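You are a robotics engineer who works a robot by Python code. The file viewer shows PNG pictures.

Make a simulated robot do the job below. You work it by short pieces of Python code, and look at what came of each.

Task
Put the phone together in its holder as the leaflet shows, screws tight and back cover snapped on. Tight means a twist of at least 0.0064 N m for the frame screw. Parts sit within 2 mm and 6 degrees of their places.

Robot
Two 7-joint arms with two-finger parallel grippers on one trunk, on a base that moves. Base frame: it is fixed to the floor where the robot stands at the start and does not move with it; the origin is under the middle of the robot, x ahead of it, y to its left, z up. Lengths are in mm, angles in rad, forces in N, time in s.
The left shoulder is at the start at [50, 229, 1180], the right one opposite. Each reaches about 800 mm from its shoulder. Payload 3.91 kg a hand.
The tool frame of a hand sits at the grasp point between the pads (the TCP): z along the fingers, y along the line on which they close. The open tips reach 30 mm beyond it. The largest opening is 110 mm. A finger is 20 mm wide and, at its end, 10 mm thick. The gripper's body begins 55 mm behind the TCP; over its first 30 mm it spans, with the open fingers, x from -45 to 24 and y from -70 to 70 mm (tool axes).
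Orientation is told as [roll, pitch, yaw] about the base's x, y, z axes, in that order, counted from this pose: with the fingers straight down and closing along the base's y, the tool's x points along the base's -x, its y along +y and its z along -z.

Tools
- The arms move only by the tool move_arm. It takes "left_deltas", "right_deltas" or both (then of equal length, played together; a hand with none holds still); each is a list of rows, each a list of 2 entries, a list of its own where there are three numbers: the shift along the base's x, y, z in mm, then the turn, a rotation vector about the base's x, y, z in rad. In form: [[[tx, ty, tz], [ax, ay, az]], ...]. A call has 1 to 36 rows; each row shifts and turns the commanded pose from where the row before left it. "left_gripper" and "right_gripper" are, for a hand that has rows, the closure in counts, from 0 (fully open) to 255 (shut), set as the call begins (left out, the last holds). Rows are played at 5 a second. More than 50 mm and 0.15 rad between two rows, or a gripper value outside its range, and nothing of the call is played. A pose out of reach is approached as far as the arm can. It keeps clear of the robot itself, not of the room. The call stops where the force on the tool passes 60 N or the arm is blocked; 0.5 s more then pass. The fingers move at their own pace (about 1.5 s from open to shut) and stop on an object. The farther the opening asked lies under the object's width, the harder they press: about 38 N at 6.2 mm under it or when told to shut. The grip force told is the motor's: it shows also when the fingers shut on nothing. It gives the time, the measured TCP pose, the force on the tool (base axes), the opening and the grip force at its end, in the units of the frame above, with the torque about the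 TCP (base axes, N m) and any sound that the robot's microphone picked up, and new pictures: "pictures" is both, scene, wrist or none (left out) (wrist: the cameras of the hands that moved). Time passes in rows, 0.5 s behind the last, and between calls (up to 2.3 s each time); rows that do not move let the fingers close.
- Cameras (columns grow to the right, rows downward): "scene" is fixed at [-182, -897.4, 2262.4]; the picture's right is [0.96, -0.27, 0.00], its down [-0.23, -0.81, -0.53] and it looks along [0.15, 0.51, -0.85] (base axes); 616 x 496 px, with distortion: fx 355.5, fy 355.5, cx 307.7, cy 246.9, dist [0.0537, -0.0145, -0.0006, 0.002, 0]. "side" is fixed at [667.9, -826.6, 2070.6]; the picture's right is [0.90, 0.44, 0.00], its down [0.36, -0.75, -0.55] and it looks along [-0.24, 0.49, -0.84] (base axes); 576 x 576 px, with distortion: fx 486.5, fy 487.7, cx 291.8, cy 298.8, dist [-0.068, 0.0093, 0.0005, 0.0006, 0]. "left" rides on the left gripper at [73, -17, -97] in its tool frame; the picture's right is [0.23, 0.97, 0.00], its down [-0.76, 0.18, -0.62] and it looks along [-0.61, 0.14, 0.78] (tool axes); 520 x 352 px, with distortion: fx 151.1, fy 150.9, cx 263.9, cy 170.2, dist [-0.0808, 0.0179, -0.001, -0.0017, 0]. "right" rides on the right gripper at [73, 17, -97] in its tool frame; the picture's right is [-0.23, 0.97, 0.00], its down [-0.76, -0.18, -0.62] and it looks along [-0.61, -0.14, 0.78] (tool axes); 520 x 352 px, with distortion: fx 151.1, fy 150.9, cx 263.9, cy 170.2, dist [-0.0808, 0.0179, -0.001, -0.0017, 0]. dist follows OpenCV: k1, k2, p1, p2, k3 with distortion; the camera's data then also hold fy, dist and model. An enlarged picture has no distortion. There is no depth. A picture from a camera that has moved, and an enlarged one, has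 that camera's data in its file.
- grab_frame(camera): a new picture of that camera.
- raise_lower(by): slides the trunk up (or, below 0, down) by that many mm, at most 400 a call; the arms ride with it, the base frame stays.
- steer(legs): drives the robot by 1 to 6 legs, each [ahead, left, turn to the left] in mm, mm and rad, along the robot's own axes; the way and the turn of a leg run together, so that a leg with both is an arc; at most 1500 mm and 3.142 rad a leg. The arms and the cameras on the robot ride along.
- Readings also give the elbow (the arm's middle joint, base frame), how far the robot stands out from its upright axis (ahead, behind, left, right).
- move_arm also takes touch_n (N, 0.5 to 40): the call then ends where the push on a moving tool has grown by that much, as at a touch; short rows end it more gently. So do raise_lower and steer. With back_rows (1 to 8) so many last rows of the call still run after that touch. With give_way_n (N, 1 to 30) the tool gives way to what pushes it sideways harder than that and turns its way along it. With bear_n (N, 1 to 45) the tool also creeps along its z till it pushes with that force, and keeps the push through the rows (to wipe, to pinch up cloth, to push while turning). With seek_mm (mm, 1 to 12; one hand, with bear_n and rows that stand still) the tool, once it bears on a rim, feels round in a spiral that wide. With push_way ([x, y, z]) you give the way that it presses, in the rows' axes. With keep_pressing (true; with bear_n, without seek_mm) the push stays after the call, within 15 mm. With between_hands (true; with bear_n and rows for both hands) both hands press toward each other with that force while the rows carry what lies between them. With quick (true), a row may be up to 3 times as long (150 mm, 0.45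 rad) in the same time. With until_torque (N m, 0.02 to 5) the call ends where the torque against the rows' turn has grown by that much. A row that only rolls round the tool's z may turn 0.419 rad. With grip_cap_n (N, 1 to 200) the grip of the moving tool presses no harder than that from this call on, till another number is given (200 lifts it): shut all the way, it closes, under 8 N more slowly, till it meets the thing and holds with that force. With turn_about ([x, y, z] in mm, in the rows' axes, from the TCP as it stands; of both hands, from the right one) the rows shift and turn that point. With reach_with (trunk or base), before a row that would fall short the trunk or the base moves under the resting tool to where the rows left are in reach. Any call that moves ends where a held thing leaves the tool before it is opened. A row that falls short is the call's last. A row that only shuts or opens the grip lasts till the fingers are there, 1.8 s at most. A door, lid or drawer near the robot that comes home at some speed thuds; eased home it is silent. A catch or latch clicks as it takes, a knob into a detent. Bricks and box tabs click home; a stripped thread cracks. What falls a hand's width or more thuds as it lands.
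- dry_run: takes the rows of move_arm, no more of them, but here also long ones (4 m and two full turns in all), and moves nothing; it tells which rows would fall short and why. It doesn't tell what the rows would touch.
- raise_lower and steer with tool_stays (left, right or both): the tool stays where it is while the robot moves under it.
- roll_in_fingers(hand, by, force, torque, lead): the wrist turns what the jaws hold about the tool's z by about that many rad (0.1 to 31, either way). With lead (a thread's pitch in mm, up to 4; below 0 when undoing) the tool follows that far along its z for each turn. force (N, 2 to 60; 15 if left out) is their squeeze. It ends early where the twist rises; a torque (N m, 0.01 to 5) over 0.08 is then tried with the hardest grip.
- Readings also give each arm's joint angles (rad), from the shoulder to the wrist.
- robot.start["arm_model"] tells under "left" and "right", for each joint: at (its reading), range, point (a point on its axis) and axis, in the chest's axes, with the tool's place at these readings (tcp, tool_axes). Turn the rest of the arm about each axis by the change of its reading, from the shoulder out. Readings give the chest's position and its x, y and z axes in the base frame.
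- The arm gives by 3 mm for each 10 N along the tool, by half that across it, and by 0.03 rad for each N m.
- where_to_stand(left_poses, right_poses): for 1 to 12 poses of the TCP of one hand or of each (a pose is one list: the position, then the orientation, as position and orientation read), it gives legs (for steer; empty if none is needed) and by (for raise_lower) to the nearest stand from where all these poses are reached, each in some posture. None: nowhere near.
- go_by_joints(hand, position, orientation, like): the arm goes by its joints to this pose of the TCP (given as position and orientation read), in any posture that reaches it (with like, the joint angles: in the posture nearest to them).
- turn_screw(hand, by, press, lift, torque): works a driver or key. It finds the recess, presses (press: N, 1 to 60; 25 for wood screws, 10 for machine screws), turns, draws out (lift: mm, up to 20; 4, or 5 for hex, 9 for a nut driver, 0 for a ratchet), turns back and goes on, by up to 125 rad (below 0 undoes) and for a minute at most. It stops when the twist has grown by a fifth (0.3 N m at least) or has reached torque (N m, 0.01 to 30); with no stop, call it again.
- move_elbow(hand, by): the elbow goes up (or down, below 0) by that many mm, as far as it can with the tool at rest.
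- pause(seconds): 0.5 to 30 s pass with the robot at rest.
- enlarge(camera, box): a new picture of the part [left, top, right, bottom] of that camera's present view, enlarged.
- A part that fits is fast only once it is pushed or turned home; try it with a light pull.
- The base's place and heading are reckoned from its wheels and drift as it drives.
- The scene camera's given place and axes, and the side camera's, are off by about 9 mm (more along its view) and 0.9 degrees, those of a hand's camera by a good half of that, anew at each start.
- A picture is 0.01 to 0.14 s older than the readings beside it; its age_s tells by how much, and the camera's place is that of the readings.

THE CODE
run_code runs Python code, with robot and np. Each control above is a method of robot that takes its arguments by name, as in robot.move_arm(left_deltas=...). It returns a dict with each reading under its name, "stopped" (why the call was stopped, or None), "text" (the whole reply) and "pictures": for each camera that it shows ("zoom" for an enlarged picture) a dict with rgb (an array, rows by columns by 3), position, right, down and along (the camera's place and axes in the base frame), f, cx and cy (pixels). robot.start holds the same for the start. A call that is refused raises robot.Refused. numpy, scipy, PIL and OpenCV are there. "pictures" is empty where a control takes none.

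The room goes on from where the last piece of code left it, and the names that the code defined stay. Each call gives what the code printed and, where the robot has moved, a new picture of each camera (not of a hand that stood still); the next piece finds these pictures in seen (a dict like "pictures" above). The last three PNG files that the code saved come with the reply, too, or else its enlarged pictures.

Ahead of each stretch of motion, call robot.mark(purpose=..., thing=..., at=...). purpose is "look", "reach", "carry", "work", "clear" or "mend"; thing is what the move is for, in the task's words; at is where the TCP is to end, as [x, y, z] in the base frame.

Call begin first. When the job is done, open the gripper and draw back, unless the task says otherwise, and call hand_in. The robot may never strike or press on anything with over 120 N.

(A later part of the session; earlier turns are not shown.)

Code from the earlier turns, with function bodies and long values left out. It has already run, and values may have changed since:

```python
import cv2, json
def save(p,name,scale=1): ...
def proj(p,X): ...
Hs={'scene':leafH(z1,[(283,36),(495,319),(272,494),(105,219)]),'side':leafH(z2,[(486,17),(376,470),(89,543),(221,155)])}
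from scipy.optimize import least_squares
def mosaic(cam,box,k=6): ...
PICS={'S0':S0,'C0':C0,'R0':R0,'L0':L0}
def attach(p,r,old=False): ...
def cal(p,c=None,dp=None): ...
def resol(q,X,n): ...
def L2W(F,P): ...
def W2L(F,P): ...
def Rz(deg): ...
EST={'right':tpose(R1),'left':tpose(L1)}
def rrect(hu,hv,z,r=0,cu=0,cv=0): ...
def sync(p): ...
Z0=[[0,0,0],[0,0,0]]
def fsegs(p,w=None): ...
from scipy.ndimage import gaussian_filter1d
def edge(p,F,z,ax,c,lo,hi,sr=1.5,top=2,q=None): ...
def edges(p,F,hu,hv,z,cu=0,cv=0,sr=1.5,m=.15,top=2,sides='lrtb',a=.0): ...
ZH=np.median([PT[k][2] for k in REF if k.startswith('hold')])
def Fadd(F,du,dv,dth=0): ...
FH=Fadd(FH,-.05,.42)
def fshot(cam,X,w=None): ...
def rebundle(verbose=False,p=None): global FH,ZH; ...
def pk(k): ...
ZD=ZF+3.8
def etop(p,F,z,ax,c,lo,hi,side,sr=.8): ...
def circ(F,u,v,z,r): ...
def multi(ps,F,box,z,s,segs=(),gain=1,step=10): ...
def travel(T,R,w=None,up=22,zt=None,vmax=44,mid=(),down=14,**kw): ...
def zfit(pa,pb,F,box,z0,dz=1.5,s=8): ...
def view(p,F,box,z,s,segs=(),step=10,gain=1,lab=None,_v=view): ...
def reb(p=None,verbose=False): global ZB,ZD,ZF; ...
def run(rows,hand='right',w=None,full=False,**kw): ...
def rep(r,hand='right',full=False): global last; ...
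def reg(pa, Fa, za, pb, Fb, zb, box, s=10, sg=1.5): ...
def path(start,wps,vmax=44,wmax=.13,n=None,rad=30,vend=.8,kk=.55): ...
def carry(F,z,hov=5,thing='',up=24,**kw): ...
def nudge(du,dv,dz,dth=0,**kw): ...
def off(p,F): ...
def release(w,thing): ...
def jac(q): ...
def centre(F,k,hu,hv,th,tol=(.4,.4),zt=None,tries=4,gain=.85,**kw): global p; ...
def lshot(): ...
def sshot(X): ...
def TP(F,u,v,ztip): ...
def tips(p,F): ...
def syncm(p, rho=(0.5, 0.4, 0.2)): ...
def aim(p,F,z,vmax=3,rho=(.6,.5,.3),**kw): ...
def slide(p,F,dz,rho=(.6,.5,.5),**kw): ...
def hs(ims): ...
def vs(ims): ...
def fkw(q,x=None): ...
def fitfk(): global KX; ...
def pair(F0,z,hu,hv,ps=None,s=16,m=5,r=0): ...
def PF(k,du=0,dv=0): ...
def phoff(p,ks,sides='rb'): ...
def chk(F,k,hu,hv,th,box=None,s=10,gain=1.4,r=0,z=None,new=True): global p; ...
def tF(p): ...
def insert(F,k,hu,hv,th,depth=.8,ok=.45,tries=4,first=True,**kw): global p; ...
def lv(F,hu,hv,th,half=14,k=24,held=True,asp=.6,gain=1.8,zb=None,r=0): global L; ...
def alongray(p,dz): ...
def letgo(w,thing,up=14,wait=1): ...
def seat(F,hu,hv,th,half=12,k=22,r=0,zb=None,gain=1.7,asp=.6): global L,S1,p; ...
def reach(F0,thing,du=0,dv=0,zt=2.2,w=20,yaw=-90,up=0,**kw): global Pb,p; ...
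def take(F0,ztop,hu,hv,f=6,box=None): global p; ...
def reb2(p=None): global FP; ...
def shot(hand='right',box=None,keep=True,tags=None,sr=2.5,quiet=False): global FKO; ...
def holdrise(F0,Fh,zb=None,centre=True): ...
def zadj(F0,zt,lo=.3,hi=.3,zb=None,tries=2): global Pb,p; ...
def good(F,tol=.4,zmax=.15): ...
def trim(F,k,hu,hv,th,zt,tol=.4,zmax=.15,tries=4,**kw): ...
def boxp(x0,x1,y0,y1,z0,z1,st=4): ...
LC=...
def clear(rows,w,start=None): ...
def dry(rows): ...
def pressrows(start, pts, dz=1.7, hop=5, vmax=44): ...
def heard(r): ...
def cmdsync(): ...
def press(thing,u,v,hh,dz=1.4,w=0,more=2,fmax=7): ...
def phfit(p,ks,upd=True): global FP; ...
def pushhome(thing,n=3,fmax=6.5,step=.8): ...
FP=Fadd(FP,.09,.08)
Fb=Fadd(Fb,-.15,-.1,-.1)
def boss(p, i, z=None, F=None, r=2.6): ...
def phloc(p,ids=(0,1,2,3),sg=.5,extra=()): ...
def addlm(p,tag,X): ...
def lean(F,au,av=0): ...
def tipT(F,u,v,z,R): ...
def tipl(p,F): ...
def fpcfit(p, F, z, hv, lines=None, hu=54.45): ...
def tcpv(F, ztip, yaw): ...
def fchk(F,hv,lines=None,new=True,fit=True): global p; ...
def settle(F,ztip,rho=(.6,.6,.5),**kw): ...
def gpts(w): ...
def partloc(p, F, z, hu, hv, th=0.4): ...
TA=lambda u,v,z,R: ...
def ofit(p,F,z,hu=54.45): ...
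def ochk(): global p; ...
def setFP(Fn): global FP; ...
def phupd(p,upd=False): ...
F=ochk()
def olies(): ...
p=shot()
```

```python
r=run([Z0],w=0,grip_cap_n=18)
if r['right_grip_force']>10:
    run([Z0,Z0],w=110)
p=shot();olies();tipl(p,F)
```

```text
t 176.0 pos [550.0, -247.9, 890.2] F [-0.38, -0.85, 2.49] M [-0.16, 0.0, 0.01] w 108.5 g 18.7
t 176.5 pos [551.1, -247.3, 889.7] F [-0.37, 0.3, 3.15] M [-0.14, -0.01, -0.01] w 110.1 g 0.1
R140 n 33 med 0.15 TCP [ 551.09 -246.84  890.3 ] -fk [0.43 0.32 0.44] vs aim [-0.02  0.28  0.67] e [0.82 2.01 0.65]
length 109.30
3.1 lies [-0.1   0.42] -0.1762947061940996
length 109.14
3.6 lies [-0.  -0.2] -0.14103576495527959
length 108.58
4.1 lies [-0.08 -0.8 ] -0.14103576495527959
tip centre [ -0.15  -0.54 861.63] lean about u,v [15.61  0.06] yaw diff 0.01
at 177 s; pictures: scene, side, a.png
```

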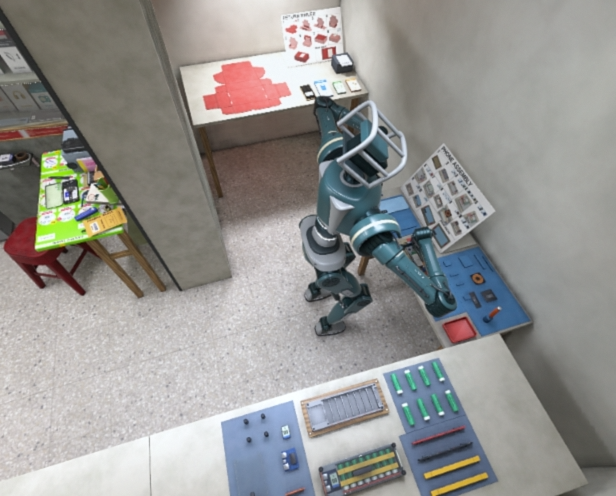

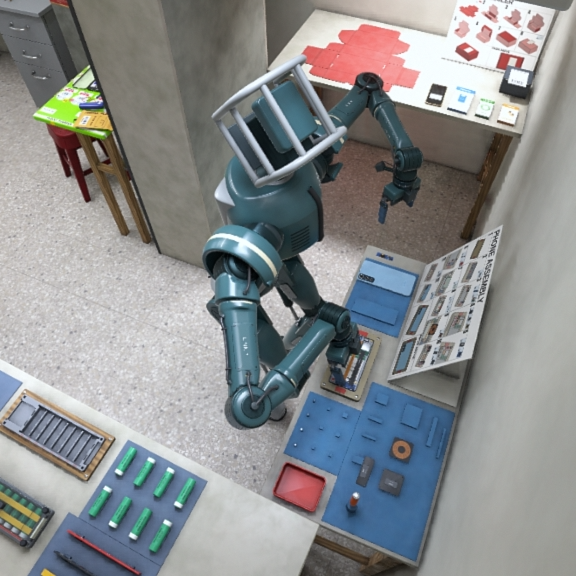

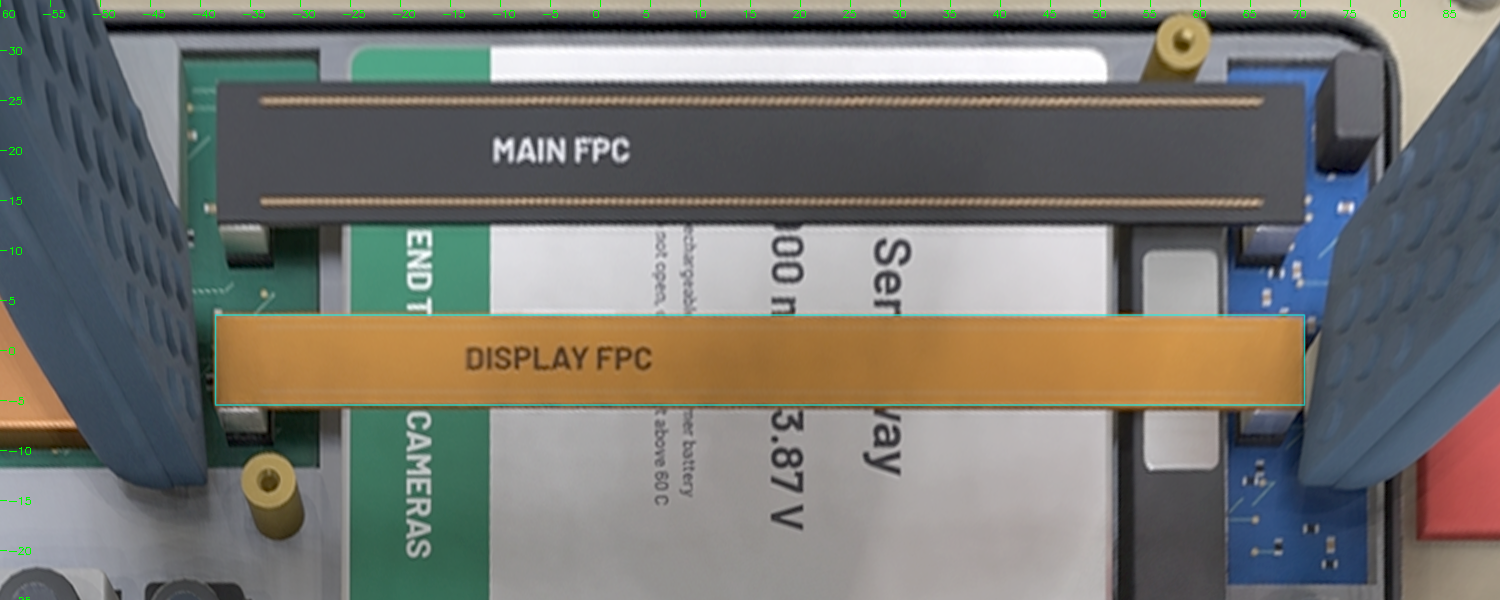

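```python
sync(p);T0,R0_=EST['right'];Ru=Rz(FP[2]);T=TP(FP,15.95,1.3,ZD+10)
robot.mark(purpose='clear',thing='DISPLAY FPC',at=T.tolist())
run([[[0,0,5],[0,0,0]]]+path((T0+[0,0,5],R0_),[(T,Ru)],vmax=8,wmax=.12,vend=2.5))
p=shot();Fx=ofit(p,F,ZD+3.55);print('lies',W2L(F,[Fx[0],Fx[1],0])[0][:2],Fx[2]-F[2]);tipl(p,FP)
o=W2L(F,[Fx[0],Fx[1],0])[0]
if max(abs(o[0]),abs(o[1]))<.8:
    EM=np.array([.9,1.7,-.1]);press('DISPLAY FPC',15.95,1.3,3.5,dz=1.3,w=97,more=2,fmax=5.5);p=shot();tipl(p,FP)
save(view(p,FP,(-60,90,-25,35),ZD+3.45,10,[(L2W(F,rrect(54.45,4.5,ZD+3.45)),(0,255,255))],5,1.4),'a.png')
```

```text
t 177.8 pos [561.1, -246.1, 896.3] F [0.1, 1.2, -0.3] M [-0.01, 0.01, -0.01] w 110.2 g 0.1
R141 n 28 med 0.15 TCP [ 561.58 -246.8   897.6 ] -fk [0.71 0.21 0.44] vs aim [-0.41 -0.36 -0.18] e [0.41 1.65 0.47]
length 108.90
lies [-0.12 -0.08] -0.14103576495527959
tip centre [ 16.21   0.95 867.8 ] lean about u,v [0.15 0.16] yaw diff -0.02
t 178.7 pos [561.2, -247.5, 891.5] F [-0.6, -1.7, 4.4] M [-0.03, 0.02, 0.02] w 97.1 g 0.3
    ['heard: snap']
DISPLAY FPC snapped
R142 n 28 med 0.14 TCP [ 561.57 -247.21  891.3 ] -fk [-0.42  0.03  0.07] vs aim [-0.42 -0.77  0.88] e [0.48 0.93 0.78]
tip centre [ 16.65   0.93 861.5 ] lean about u,v [0.17 0.08] yaw diff -0.04
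at 179 s; pictures: scene, right, side, a.png
```

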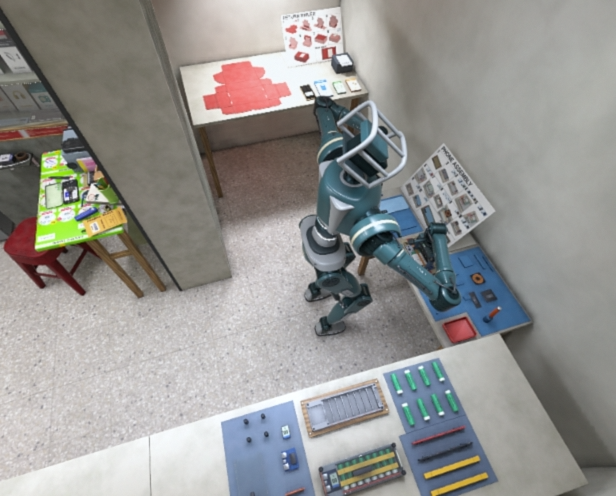

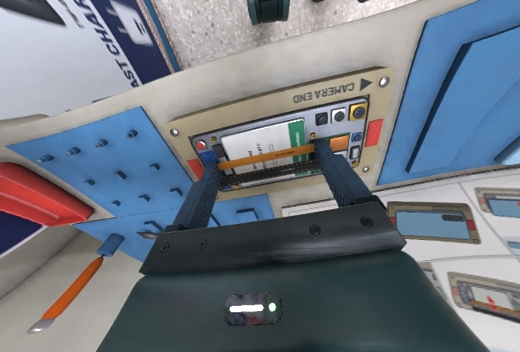

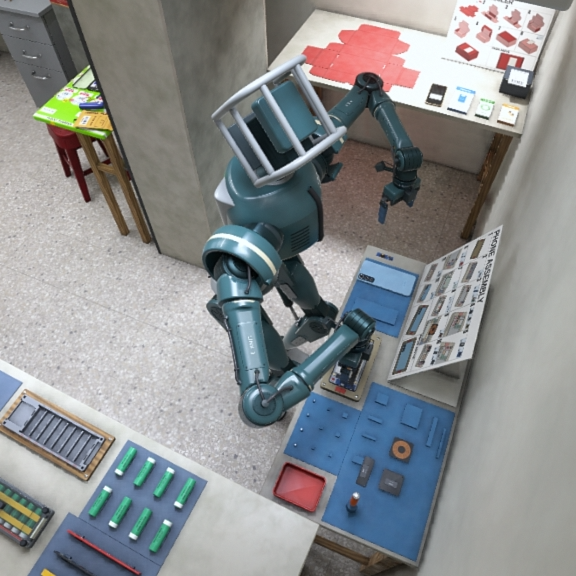

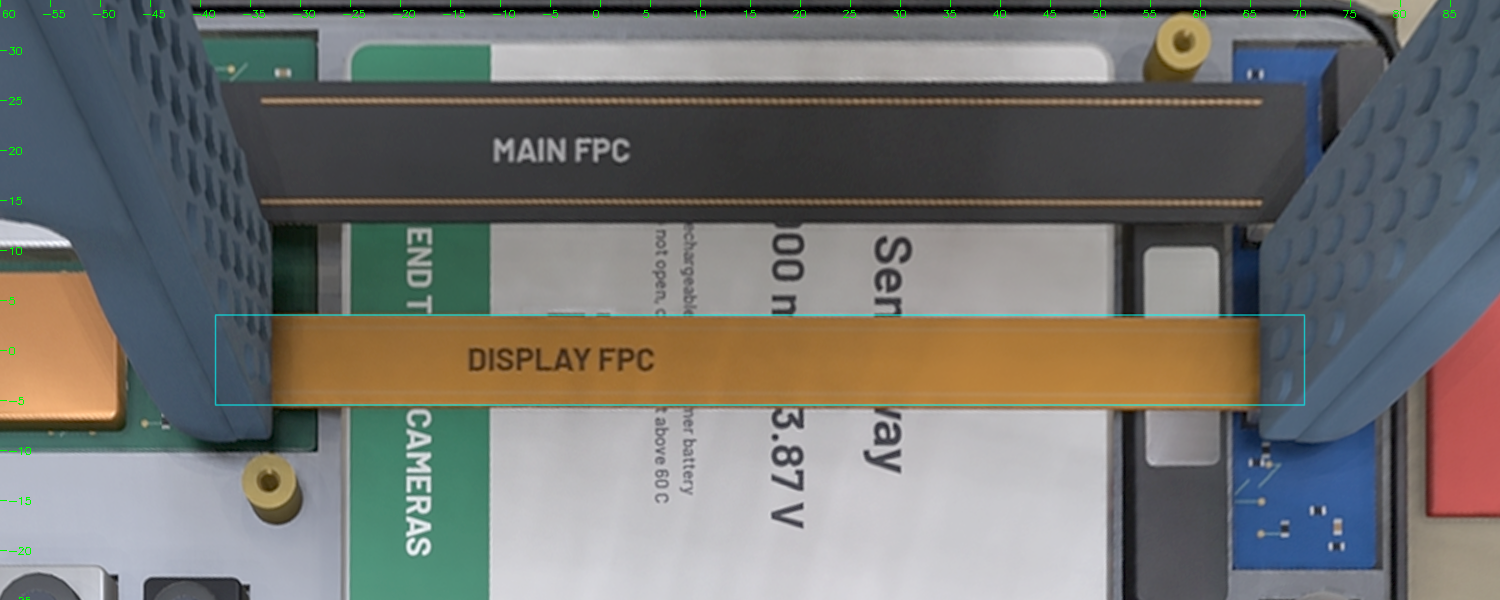

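```python
print(LC,Hs.keys())
def LP(a,b):
    # point of the leaflet, a mm from its left edge, b mm from its top
    e1=(LC[1]-LC[0]);e2=(LC[3]-LC[0]);return LC[0]+np.multiply.outer(a,e1/np.linalg.norm(e1))+np.multiply.outer(b,e2/np.linalg.norm(e2))
def lview(P_,a0,a1,b0,b1,s,gain=1):
    A_,B_=np.meshgrid(np.arange(a0,a1,1/s),np.arange(b0,b1,1/s));X=LP(A_,B_);q=cal(P_)
    uv=proj(q,X.reshape(-1,3));uv[((X.reshape(-1,3)-q['position'])@q['along'])<5]=-9;uv=uv.reshape(*A_.shape,2).astype(np.float32);im=cv2.remap(P_['rgb'],uv[...,0],uv[...,1],cv2.INTER_CUBIC)
    return (255*(im/255.)**(1/gain)).astype(np.uint8)
print(np.linalg.norm(LC[1]-LC[0]),np.linalg.norm(LC[3]-LC[0]))
Pl=attach(mosaic('right',[270,150,520,352]),last);Pl['dp']=p['dp'].copy()
save(vs([hs([lview(PICS[n],0,420,0,297,1.8) for n in('C0','R1')]),hs([lview(q_,0,420,0,297,1.8) for q_ in(PICS['L1'],Pl)])]),'a.png')
```

```text
[[ 797.22  183.87 1104.93]
 [ 818.86 -232.61 1101.34]
 [ 667.4  -241.2   846.43]
 [ 647.08  178.89  846.16]] dict_keys(['scene', 'side'])
417.0582209346069 299.2114846376058
at 179 s; pictures: a.png
```

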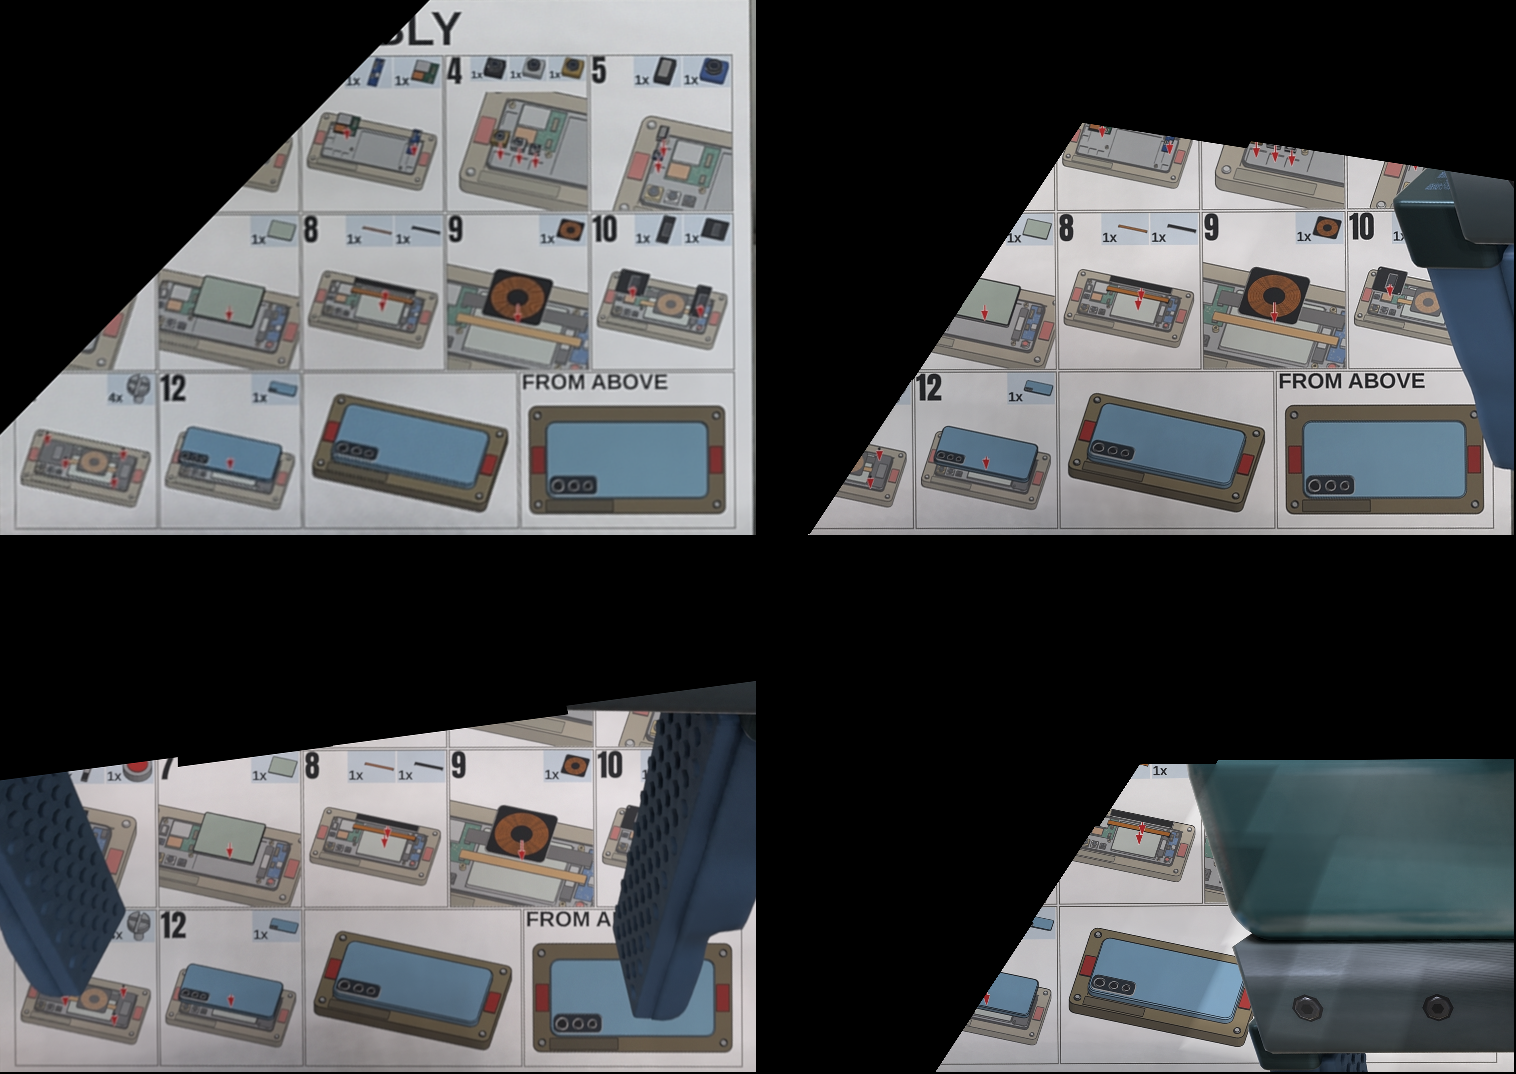

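```python
nl=np.cross(LC[3]-LC[0],LC[1]-LC[0]);nl/=np.linalg.norm(nl)
def best(a,b,k=6):
    X=LP(np.array(a*1.),np.array(b*1.));o=[]
    for n,P_ in PICS.items():
        q=cal(P_)
        if (X-q['position'])@q['along']<5: continue
        u,v=proj(q,X)[0]
        if 0<u<P_['rgb'].shape[1] and 0<v<P_['rgb'].shape[0]: o.append((round(float(resol(q,X,nl)),2),n))
    return sorted(o)[::-1][:k]
b10=best(367,168,9);b11=best(47,258);print(b10,b11)
Ll=attach(mosaic('left',[260,60,520,330]),last)
save(vs([hs([lview(PICS[n],328,408,140,200,5) for _,n in b10[i:i+3]]) for i in(0,3,6)]+[hs([lview(q_,6,86,230,290,5) for q_ in [Ll]+[PICS[n] for _,n in b11[:2]]])]),'a.png')
```

```text
[(2.65, 'R1'), (2.44, 'L1'), (1.97, 'R0'), (1.25, 'S0'), (1.21, 'C0')] [(4.33, 'R2'), (2.6, 'L3'), (1.89, 'R0'), (1.8, 'L1'), (1.64, 'L0'), (0.93, 'C0')]
Traceback (most recent call last):
  File "code146", line 12, in <module>
    save(vs([hs([lview(PICS[n],328,408,140,200,5) for _,n in b10[i:i+3]]) for i in(0,3,6)]+[hs([lview(q_,6,86,230,290,5) for q_ in [Ll]+[PICS[n] for _,n in b11[:2]]])]),'a.png')
             ~~^^^^^^^^^^^^^^^^^^^^^^^^^^^^^^^^^^^^^^^^^^^^^^^^^^^^^^^^^^
  File "code62", line 6, in hs
    H=max(a.shape[0] for a in ims);return np.hstack([np.pad(a,((0,H-a.shape[0]),(0,2),(0,0))) for a in ims])
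ValueError: max() iterable argument is empty
at 179 s; pictures: 4430_zoom.png, 4431_zoom.png, 4432_zoom.png
```

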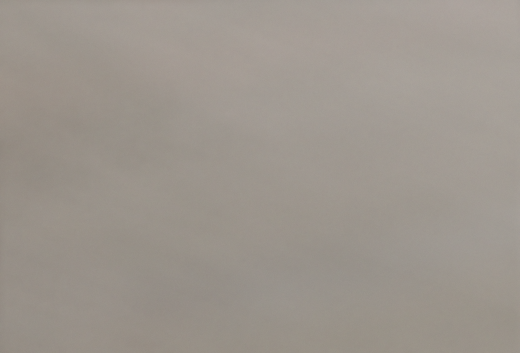

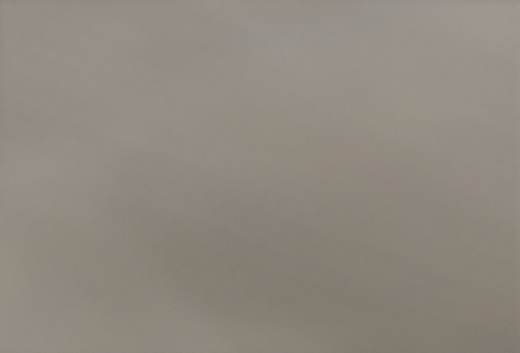

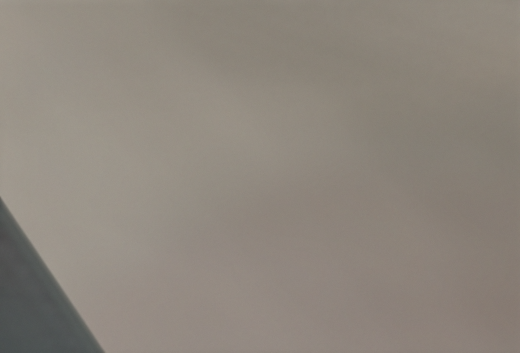

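```python
save(vs([hs([lview(PICS['R2'],6,86,232,288,10,1.2),lview(PICS['L3'],6,86,232,288,10,1.2)]),hs([lview(PICS['R1'],328,408,140,200,10,1.2),lview(PICS['R1'],248,328,140,206,10,1.2)])]),'a.png')
```

```text
at 179 s; pictures: a.png
```

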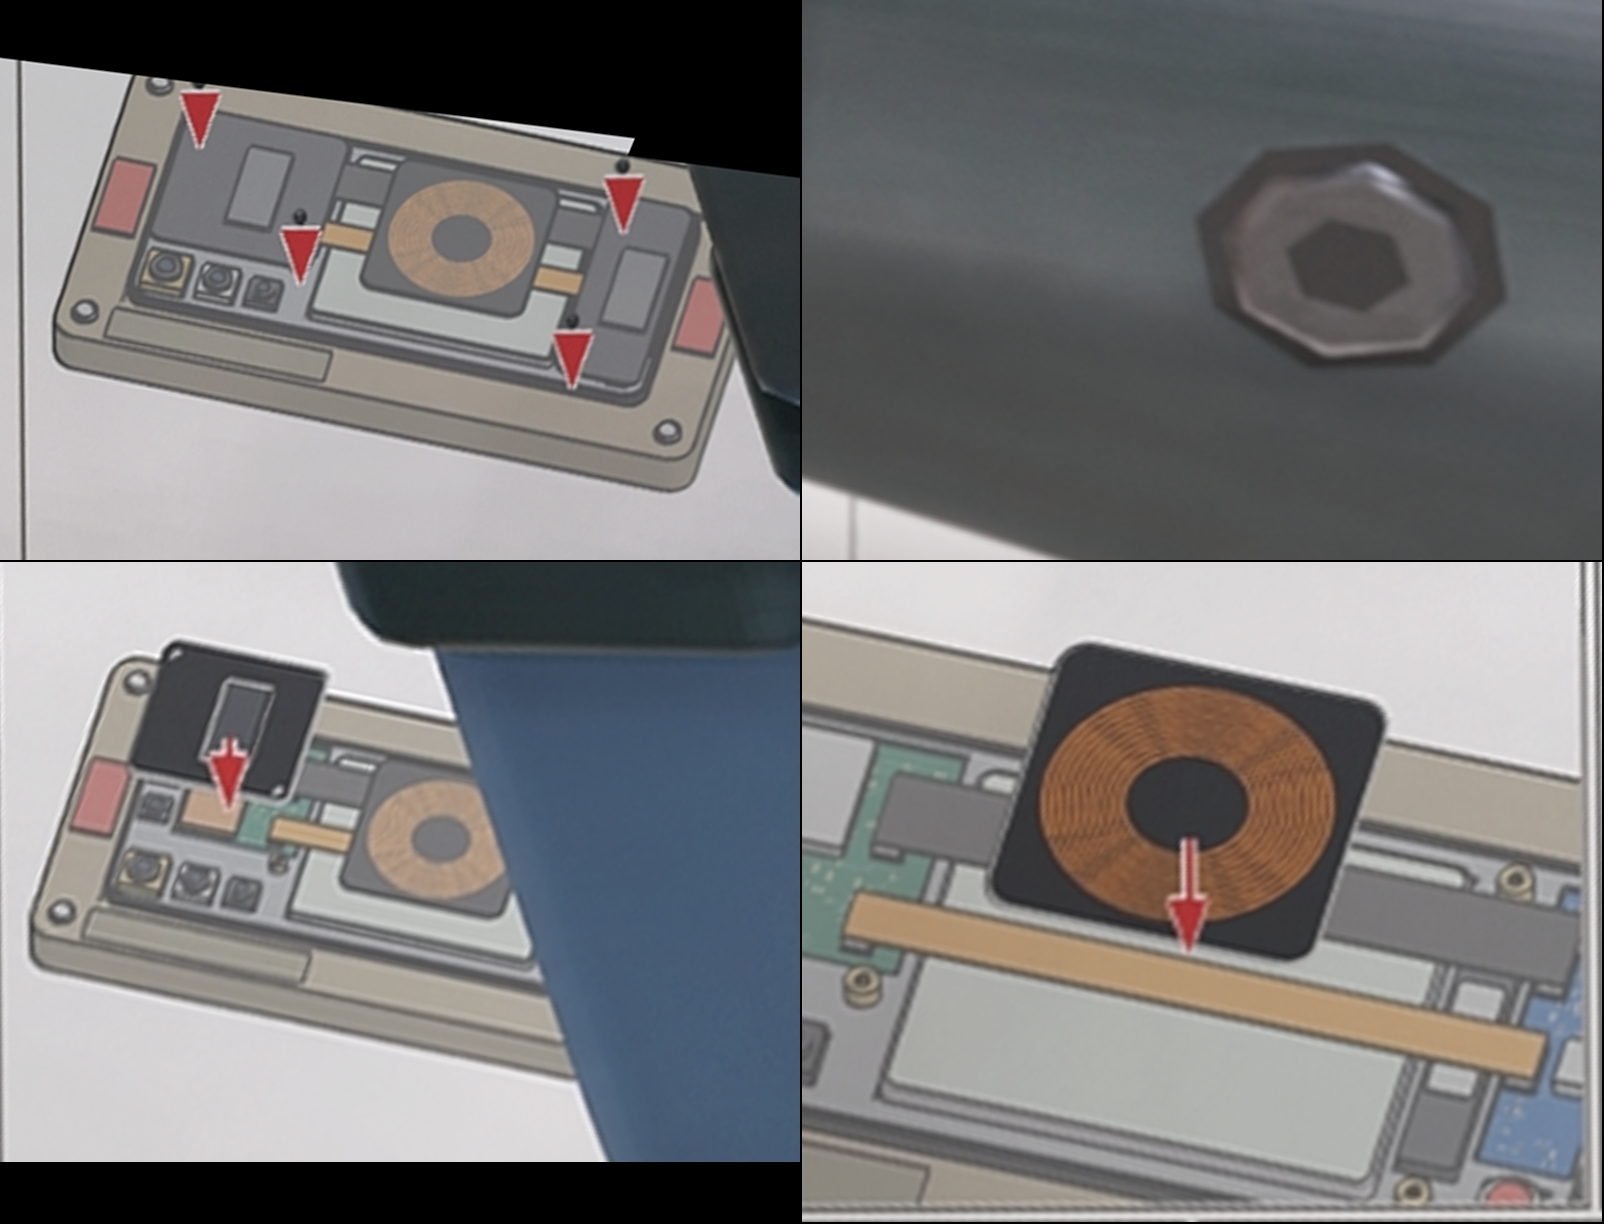

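```python
im11=lview(PICS['R2'],6,86,232,288,20,1.2)
Z_=ZH-ZD
print([edge(PICS['R117'],FH,ZH+.1,'u',c,-10,10,2,1) for c in(85.5,98.5)],[edge(PICS['R117'],FH,ZH+.1,'v',c,88,96,2,1) for c in(14,-14)],[edge(PICS['R117'],FH,ZH,'u',102,-30,30,2,2)],[edge(PICS['R117'],FH,ZH,'v',c,60,85,4,2) for c in(55,-55)])
def orth3(x,P):
    s,ph,el,x0,y0=x[:5];P=np.atleast_2d(P);a=P[:,0]*np.cos(ph)+P[:,1]*np.sin(ph);b=-P[:,0]*np.sin(ph)+P[:,1]*np.cos(ph)
    return np.c_[x0+s*a,y0-s*(b*np.sin(el)+P[:,2]*np.cos(el))]
pts=[((-98.6,14,Z_),(114,157)),((-85.6,14,Z_),(155,165)),((-85.6,-14,Z_),(135,238)),((-98.6,-14,Z_),(94,230)),((85.6,14,Z_),(693,277)),((85.6,-14,Z_),(673,349)),((98.6,-14,Z_),(714,357))]
s_=least_squares(lambda x:(orth3(x,np.array([a for a,b in pts]))-2*np.array([b for a,b in pts])).ravel(),[6.4,.25,.95,800,500]);x11=s_.x;print(x11,np.degrees(x11[1:3]),s_.fun.round(1))
def ov(im,x,segs):
    o=im.copy()
    for P,c in segs: cv2.polylines(o,[np.round(orth3(x,np.array(P))*16).astype(np.int32)],False,c,1,cv2.LINE_AA,4)
    return o
def lc(u,v,z,r): t=np.linspace(0,2*np.pi,40);return np.c_[u+r*np.cos(t),v+r*np.sin(t),np.full(40,z)]
base=[(rrect(54.45,4.5,3.4,0,15.95,-.95),(0,255,255)),(rrect(54.45,7,3.4,0,15.95,20.05),(0,255,255)),(rrect(38.7,31.75,2.9,3,12.75,0),(0,255,0)),(rrect(6.5,14,Z_,0,-92.1,0),(255,255,0)),(rrect(6.5,14,Z_,0,92.1,0),(255,255,0))]
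g=im11.astype(int);m=((g[...,0]-g[...,2])>35)&(g[...,0]>150)&((g[...,0]-g[...,1])<75);m[:,:765]=0;m[:,1075:]=0;m[:340]=0;m[610:]=0
m=cv2.morphologyEx(m.astype(np.uint8),cv2.MORPH_CLOSE,np.ones((9,9),np.uint8));c_=max(cv2.findContours(m,cv2.RETR_EXTERNAL,cv2.CHAIN_APPROX_NONE)[0],key=len);el_=cv2.fitEllipse(c_);print(el_,el_[1][0]/el_[1][1],np.sin(x11[2]),el_[1][1]/x11[0])
for z in(3.9,4.4):
    c=least_squares(lambda w:orth3(x11,[w[0],w[1],z])[0]-el_[0],[0,0]).x;print(z,c)
c=least_squares(lambda w:orth3(x11,[w[0],w[1],4.1])[0]-el_[0],[0,0]).x
save(ov(im11,x11,base+[(rrect(25.8,25.8,4.1,4,*c),(255,0,255)),(lc(*c,4.1,22.3),(255,0,255))])[130:900,150:1500],'a.png')
```

```text
[[(85.9, -247)], [(99.02, 297)]] [[(14.16, 212)], [(-14.12, -251)]] [[(101.96, -293), (102.96, 74)]] [[(55.52, -107), (55.84, 52)], [(-56.08, -72), (-55.88, 49)]]
[  6.48   0.24   0.98 828.27 507.83] [13.9  56.15] [ 1.9 -0.2  1.7  0.6 -1.9  0.8 -1.6  0.   2.4 -2.2 -1.1  0.1 -1.4  0.9]
((921.9053344726562, 476.26422119140625), (217.4056854248047, 281.14300537109375), 92.18352508544922) 0.77329217256478 0.8304784300122922 43.39366746949037
3.9 [13.25  6.63]
4.4 [13.33  6.3 ]
at 179 s; pictures: a.png
```

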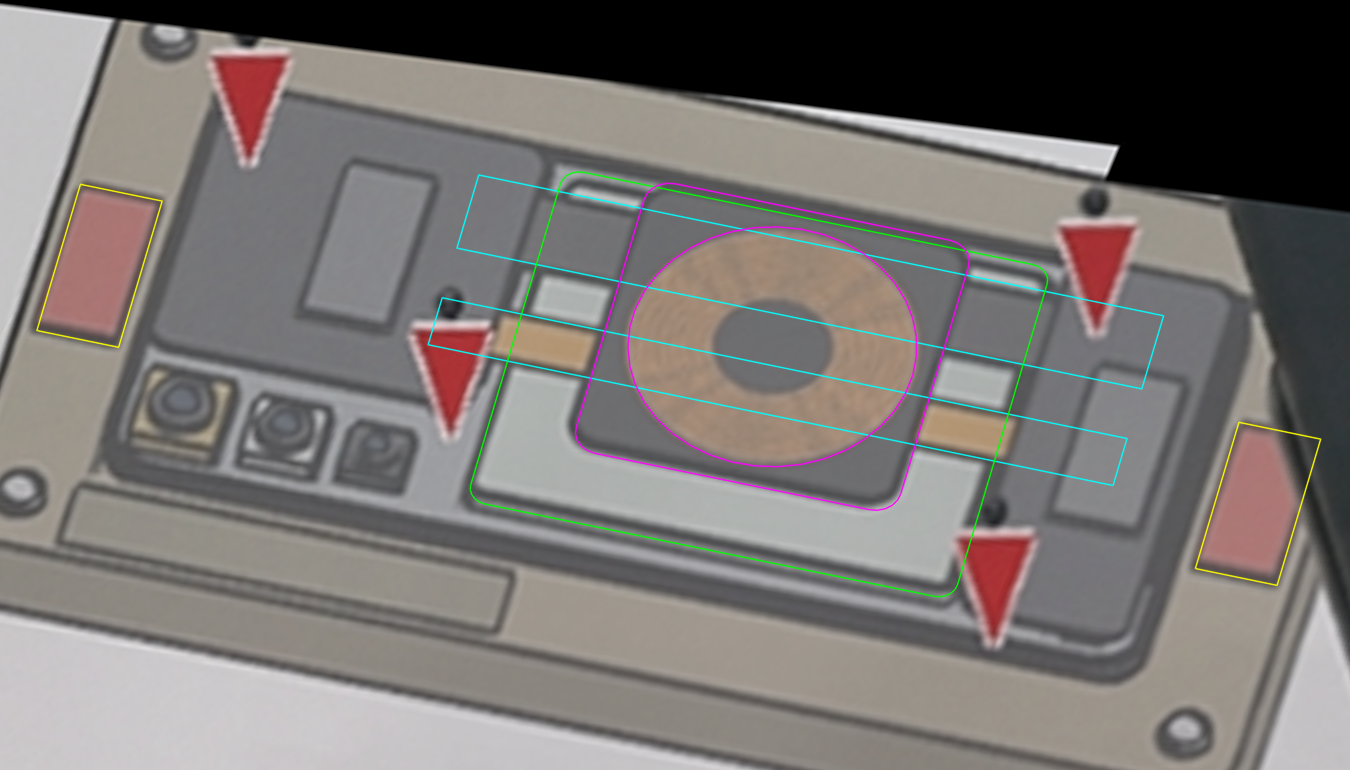

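```python
x11b=np.array([6.5,np.radians(15),np.radians(50.6),828,508.])
def flat(im,x,z,box,s):
    U,V=np.meshgrid(np.arange(box[0],box[1],1/s),np.arange(box[3],box[2],-1/s));uv=orth3(x,np.c_[U.ravel(),V.ravel(),np.full(U.size,z)]).reshape(*U.shape,2).astype(np.float32)
    o=cv2.remap(im,uv[...,0],uv[...,1],cv2.INTER_CUBIC)
    return o
def ticks(o,box,s,st=5):
    o=o.copy()
    for u in np.arange(np.ceil(box[0]/st)*st,box[1],st): x=int(round((u-box[0])*s));cv2.line(o,(x,0),(x,8),(0,255,0));cv2.putText(o,'%g'%u,(x-8,20),0,.35,(0,255,0))
    for v in np.arange(np.ceil(box[2]/st)*st,box[3],st): y=int(round((box[3]-v)*s));cv2.line(o,(0,y),(8,y),(0,255,0));cv2.putText(o,'%g'%v,(10,y+4),0,.35,(0,255,0))
    return o
bx=(-40,66,-42,42);fl=flat(im11,x11b,3.4,bx,10);G=fl.astype(float).mean(2)
from scipy.signal import find_peaks
def mins(prof,c0,sg):
    pr=gaussian_filter1d(prof,2);i,_=find_peaks(-pr,prominence=8);return np.round(c0+sg*i/10,1)
for a,b in((-23,-15),(41,48)): print('v lines at u',a,b,mins(G[:,int((a-bx[0])*10):int((b-bx[0])*10)].mean(1),bx[3],-1))
for a,b in((-8,0),(26,34)): print('v lines at u',a,b,mins(G[:,int((a-bx[0])*10):int((b-bx[0])*10)].mean(1),bx[3],-1))
for a,b in((5,11),(-13,-7),(-27,-22)): print('u lines at v',a,b,mins(G[int((bx[3]-b)*10):int((bx[3]-a)*10)].mean(0),bx[0],1))
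print('coil centre',least_squares(lambda w:orth3(x11b,[w[0],w[1],3.4])[0]-el_[0],[0,0]).x)
save(cv2.resize(ticks(fl,bx,10),None,fx=1.3,fy=1.3),'a.png')
```

```text
v lines at u -23 -15 [ 35.1  31.2  27.   12.9   9.1   3.1  -6.1 -32.8 -35.9]
v lines at u 41 48 [ 35.1  31.3  27.1  13.1   3.2  -6.  -32.7 -35.8]
v lines at u -8 0 [ 35.9 -18.8 -32.8 -35.9]
v lines at u 26 34 [ 36.1 -18.8 -32.8 -35.9]
u lines at v 5 11 [-28.7 -25.5 -13.    4.9  38.1  51.5  62.2]
u lines at v -13 -7 [-31.  -28.2 -25.3 -12.8  38.4  51.7  62.5]
u lines at v -27 -22 [-35.9 -25.1  60.4]
coil centre [13.04  7.14]
at 179 s; pictures: a.png
```

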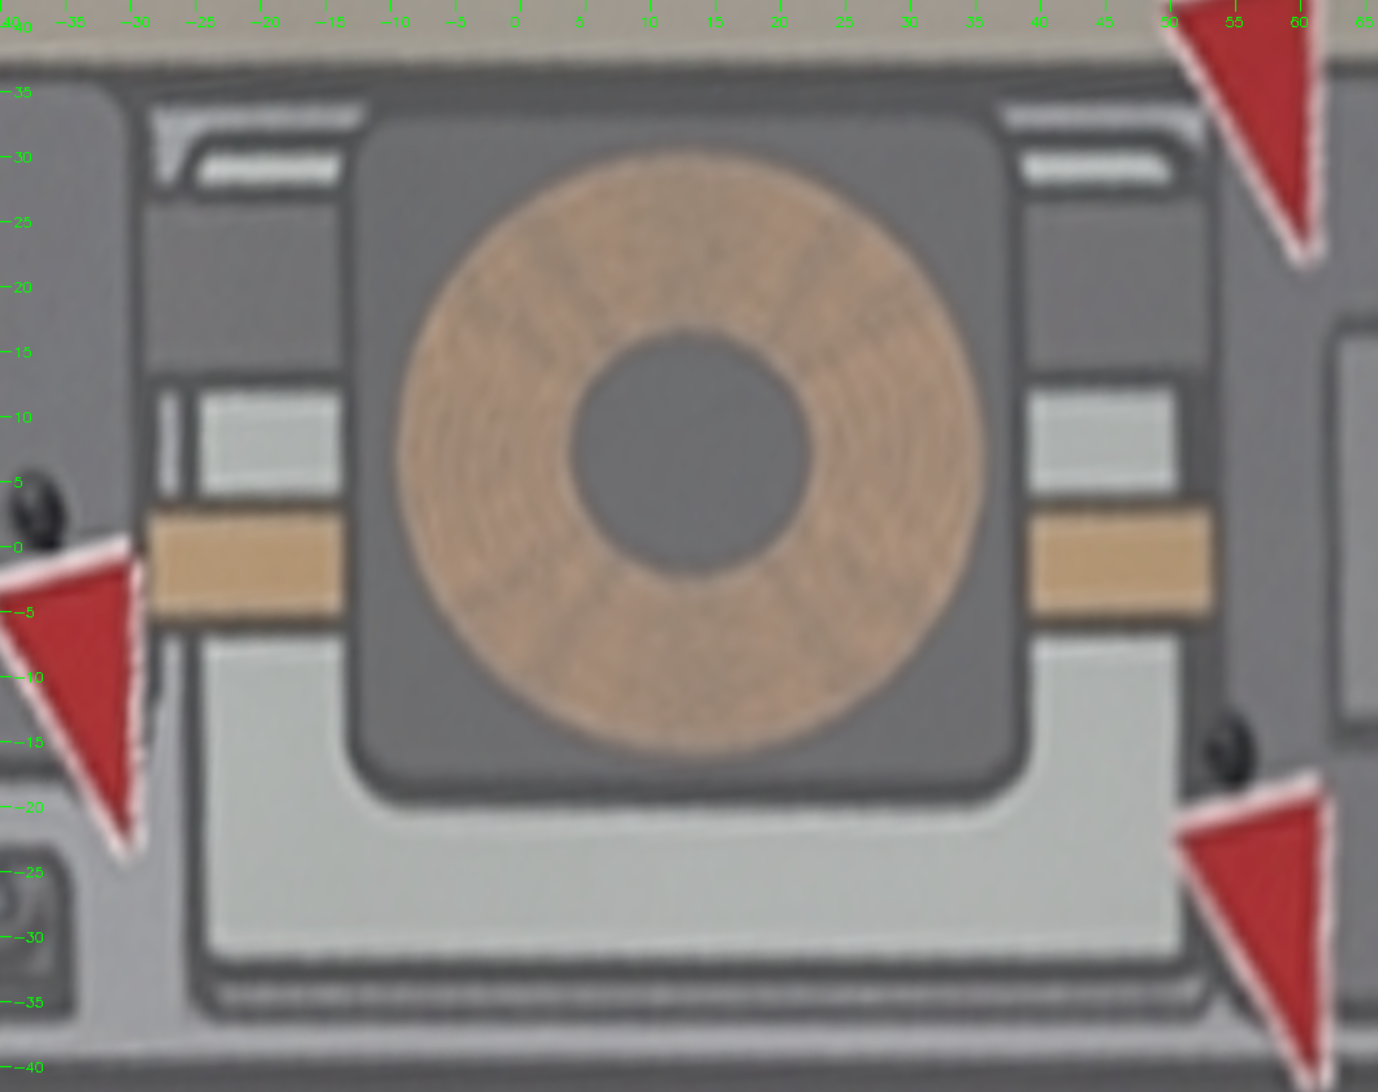

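```python
Fc=Fadd(Fb,95,0)
for a,b in(('R115','S0'),('R121','R129'),('R115','R93'),('R121','R131')): print(a,b,'ring z',zfit(PICS[a],PICS[b],Fc,(-20,8,-20,5),851.1,1.5,10))
for n in('R115','R121','R131','S0','R93'):
    print(n);edges(PICS[n],Fc,25.5,25.5,850.9,m=.3,top=3)
save(vs([hs([view(PICS[n],Fc,(-32,32,-32,32),850.9,8,[L2W(Fc,rrect(25.5,25.5,850.9,4))],5,1.5,n) for n in ns]) for ns in(('R115','R121','R131'),('S0','R93','R127'))]),'a.png')
```

```text
R115 S0 ring z (np.float64(850.9), np.float64(0.8))
R121 R129 ring z (np.float64(851.5), np.float64(0.62))
R115 R93 ring z (np.float64(850.8), np.float64(0.93))
R121 R131 ring z (np.float64(851.0), np.float64(0.98))
R115
   l -25.50 [(-25.92, -157), (-25.68, 97)] | [(-25.96, -130), (-25.72, 89), (-25.48, -38)]
   r 25.50 [] | [(25.68, -52), (25.88, 103), (26.92, -42)]
   t 25.50 [(25.8, -49), (26.04, 152)] | [(25.84, -66), (26.04, 233)]
   b -25.50 [(-25.92, -168), (-25.64, 60)] | [(-25.88, -231), (-25.64, 59)]
R121
   l -25.50 [(-25.84, -272), (-25.6, 97)] | [(-25.88, -191), (-25.6, 103)]
   r 25.50 [(25.68, -61), (25.92, 84), (26.32, -28)] | [(25.64, -106), (25.92, 321), (26.52, 68)]
   t 25.50 [(25.84, -153), (26.24, -181), (26.52, 50)] | [(25.88, -175), (26.28, -190), (26.52, 49)]
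   b -25.50 [(-25.68, -188), (-25.36, -103)] | [(-25.68, -214), (-25.36, -84)]
R131
   l -25.50 [(-26.4, 241), (-25.8, 249), (-25.48, -248)] | [(-26.44, 246), (-25.84, 154), (-25.48, -165)]
   r 25.50 [(25.88, 377)] | [(25.84, 332)]
   t 25.50 [(26.0, 162), (26.72, 32)] | [(26.0, 198)]
   b -25.50 [(-25.84, -284), (-25.36, -94)] | [(-26.24, -62), (-25.8, -271), (-25.32, -93)]
S0
   l -25.50 [(-25.96, -99), (-25.24, 29)] | [(-26.0, -89), (-25.28, 25)]
   r 25.50 [(25.92, -143)] | [(25.92, -142)]
   t 25.50 [(25.72, -54), (26.36, 37)] | [(25.76, -53), (26.44, 37)]
   b -25.50 [(-26.0, -76), (-25.44, 32)] | [(-26.0, -71), (-25.36, 37)]
R93
   l -25.50 [(-25.88, -349), (-25.6, 179)] | [(-25.92, -343), (-25.64, 138)]
   r 25.50 [(25.64, -181), (26.0, -97), (26.88, 60)] | [(25.64, -118), (26.0, -65), (26.24, 32)]
   t 25.50 [] | []
   b -25.50 [(-25.8, -263), (-25.4, 133)] | [(-25.76, -255), (-25.36, 138)]
at 179 s; pictures: a.png
```

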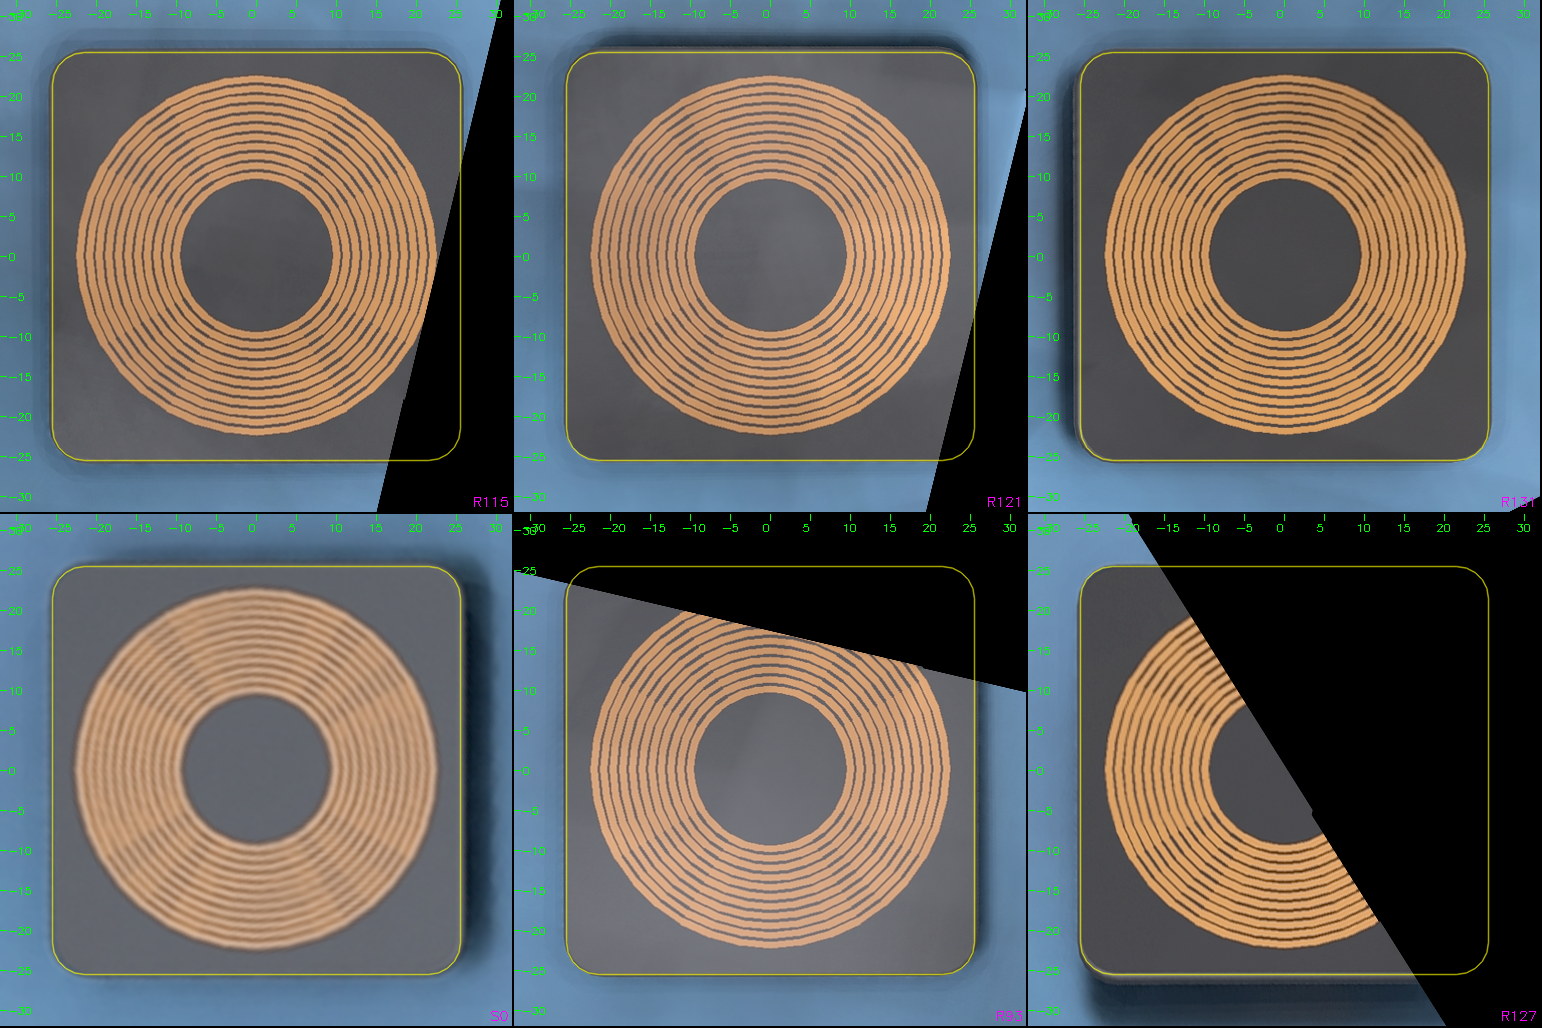

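```python
Fc=Fadd(Fc,0,.1);syncm(p,(0,0,0))
robot.mark(purpose='clear',thing='DISPLAY FPC',at=(EST['right'][0]+[0,-3,12]).tolist())
run([[[0,0,3],[0,0,0]],[[0,-3,9],[0,0,-.03]]])
T0=EST['right'][0];T=TP(Fc,0,0,849.6);Rc=Rz(Fc[2]-90)
rows=path(EST['right'],[([590,-340,T0[2]+8],Rz(-25)),([T[0]-12,T[1],T[2]+26],Rc),(T+[0,0,8],None),(T,None)],wmax=.148,rad=30);clear(rows,97)
robot.mark(purpose='reach',thing='coil',at=T.tolist());run(rows,w=62,grip_cap_n=40)
p=shot();Pb=p;o=tipl(p,Fc);edges(p,Fc,25.85,25.85,850.9,m=.3)
save(view(p,Fc,(-45,125,-100,45),850.9,6,[L2W(Fc,rrect(25.85,25.85,850.9,4))]+fsegs(p),5,1.5),'a.png')
```

```text
t 179.5 pos [562.8, -250.1, 902.2] F [-1.4, -0.4, 0.2] M [-0.01, -0.01, 0.0] w 97.0 g 0.0
16 rows; clearance {'leaflet': (44.8, 10), 'wall': (52.5, 15), 'driver': (126.4, 11), 'table': (6.6, 15)}
t 182.9 pos [763.4, -402.6, 878.9] F [0.1, 0.9, -0.7] M [0.01, 0.04, 0.0] w 62.1 g 0.0
   (trunk moved)
R143 n 8 med 0.24 TCP [ 764.17 -401.19  880.01] -fk [0.4  0.74 0.67] vs aim [ 1.11 -0.11  0.61] e [2.01 1.59 0.51]
tip centre [  0.05   0.91 850.22] lean about u,v [-0.39  0.2 ] yaw diff 0.08
   l -25.85 [(-25.91, 341), (-25.55, -327)] | [(-25.99, 376), (-25.63, -332)]
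   r 25.85 [(25.87, 155), (26.87, 37)] | [(25.75, 122), (26.75, 46)]
   t 25.85 [(25.67, 68), (26.23, -124)] | [(26.31, -158), (26.75, 94)]
   b -25.85 [(-25.99, -103), (-25.63, -53)] | [(-25.83, -139)]
at 183 s; pictures: scene, right, side, a.png
```

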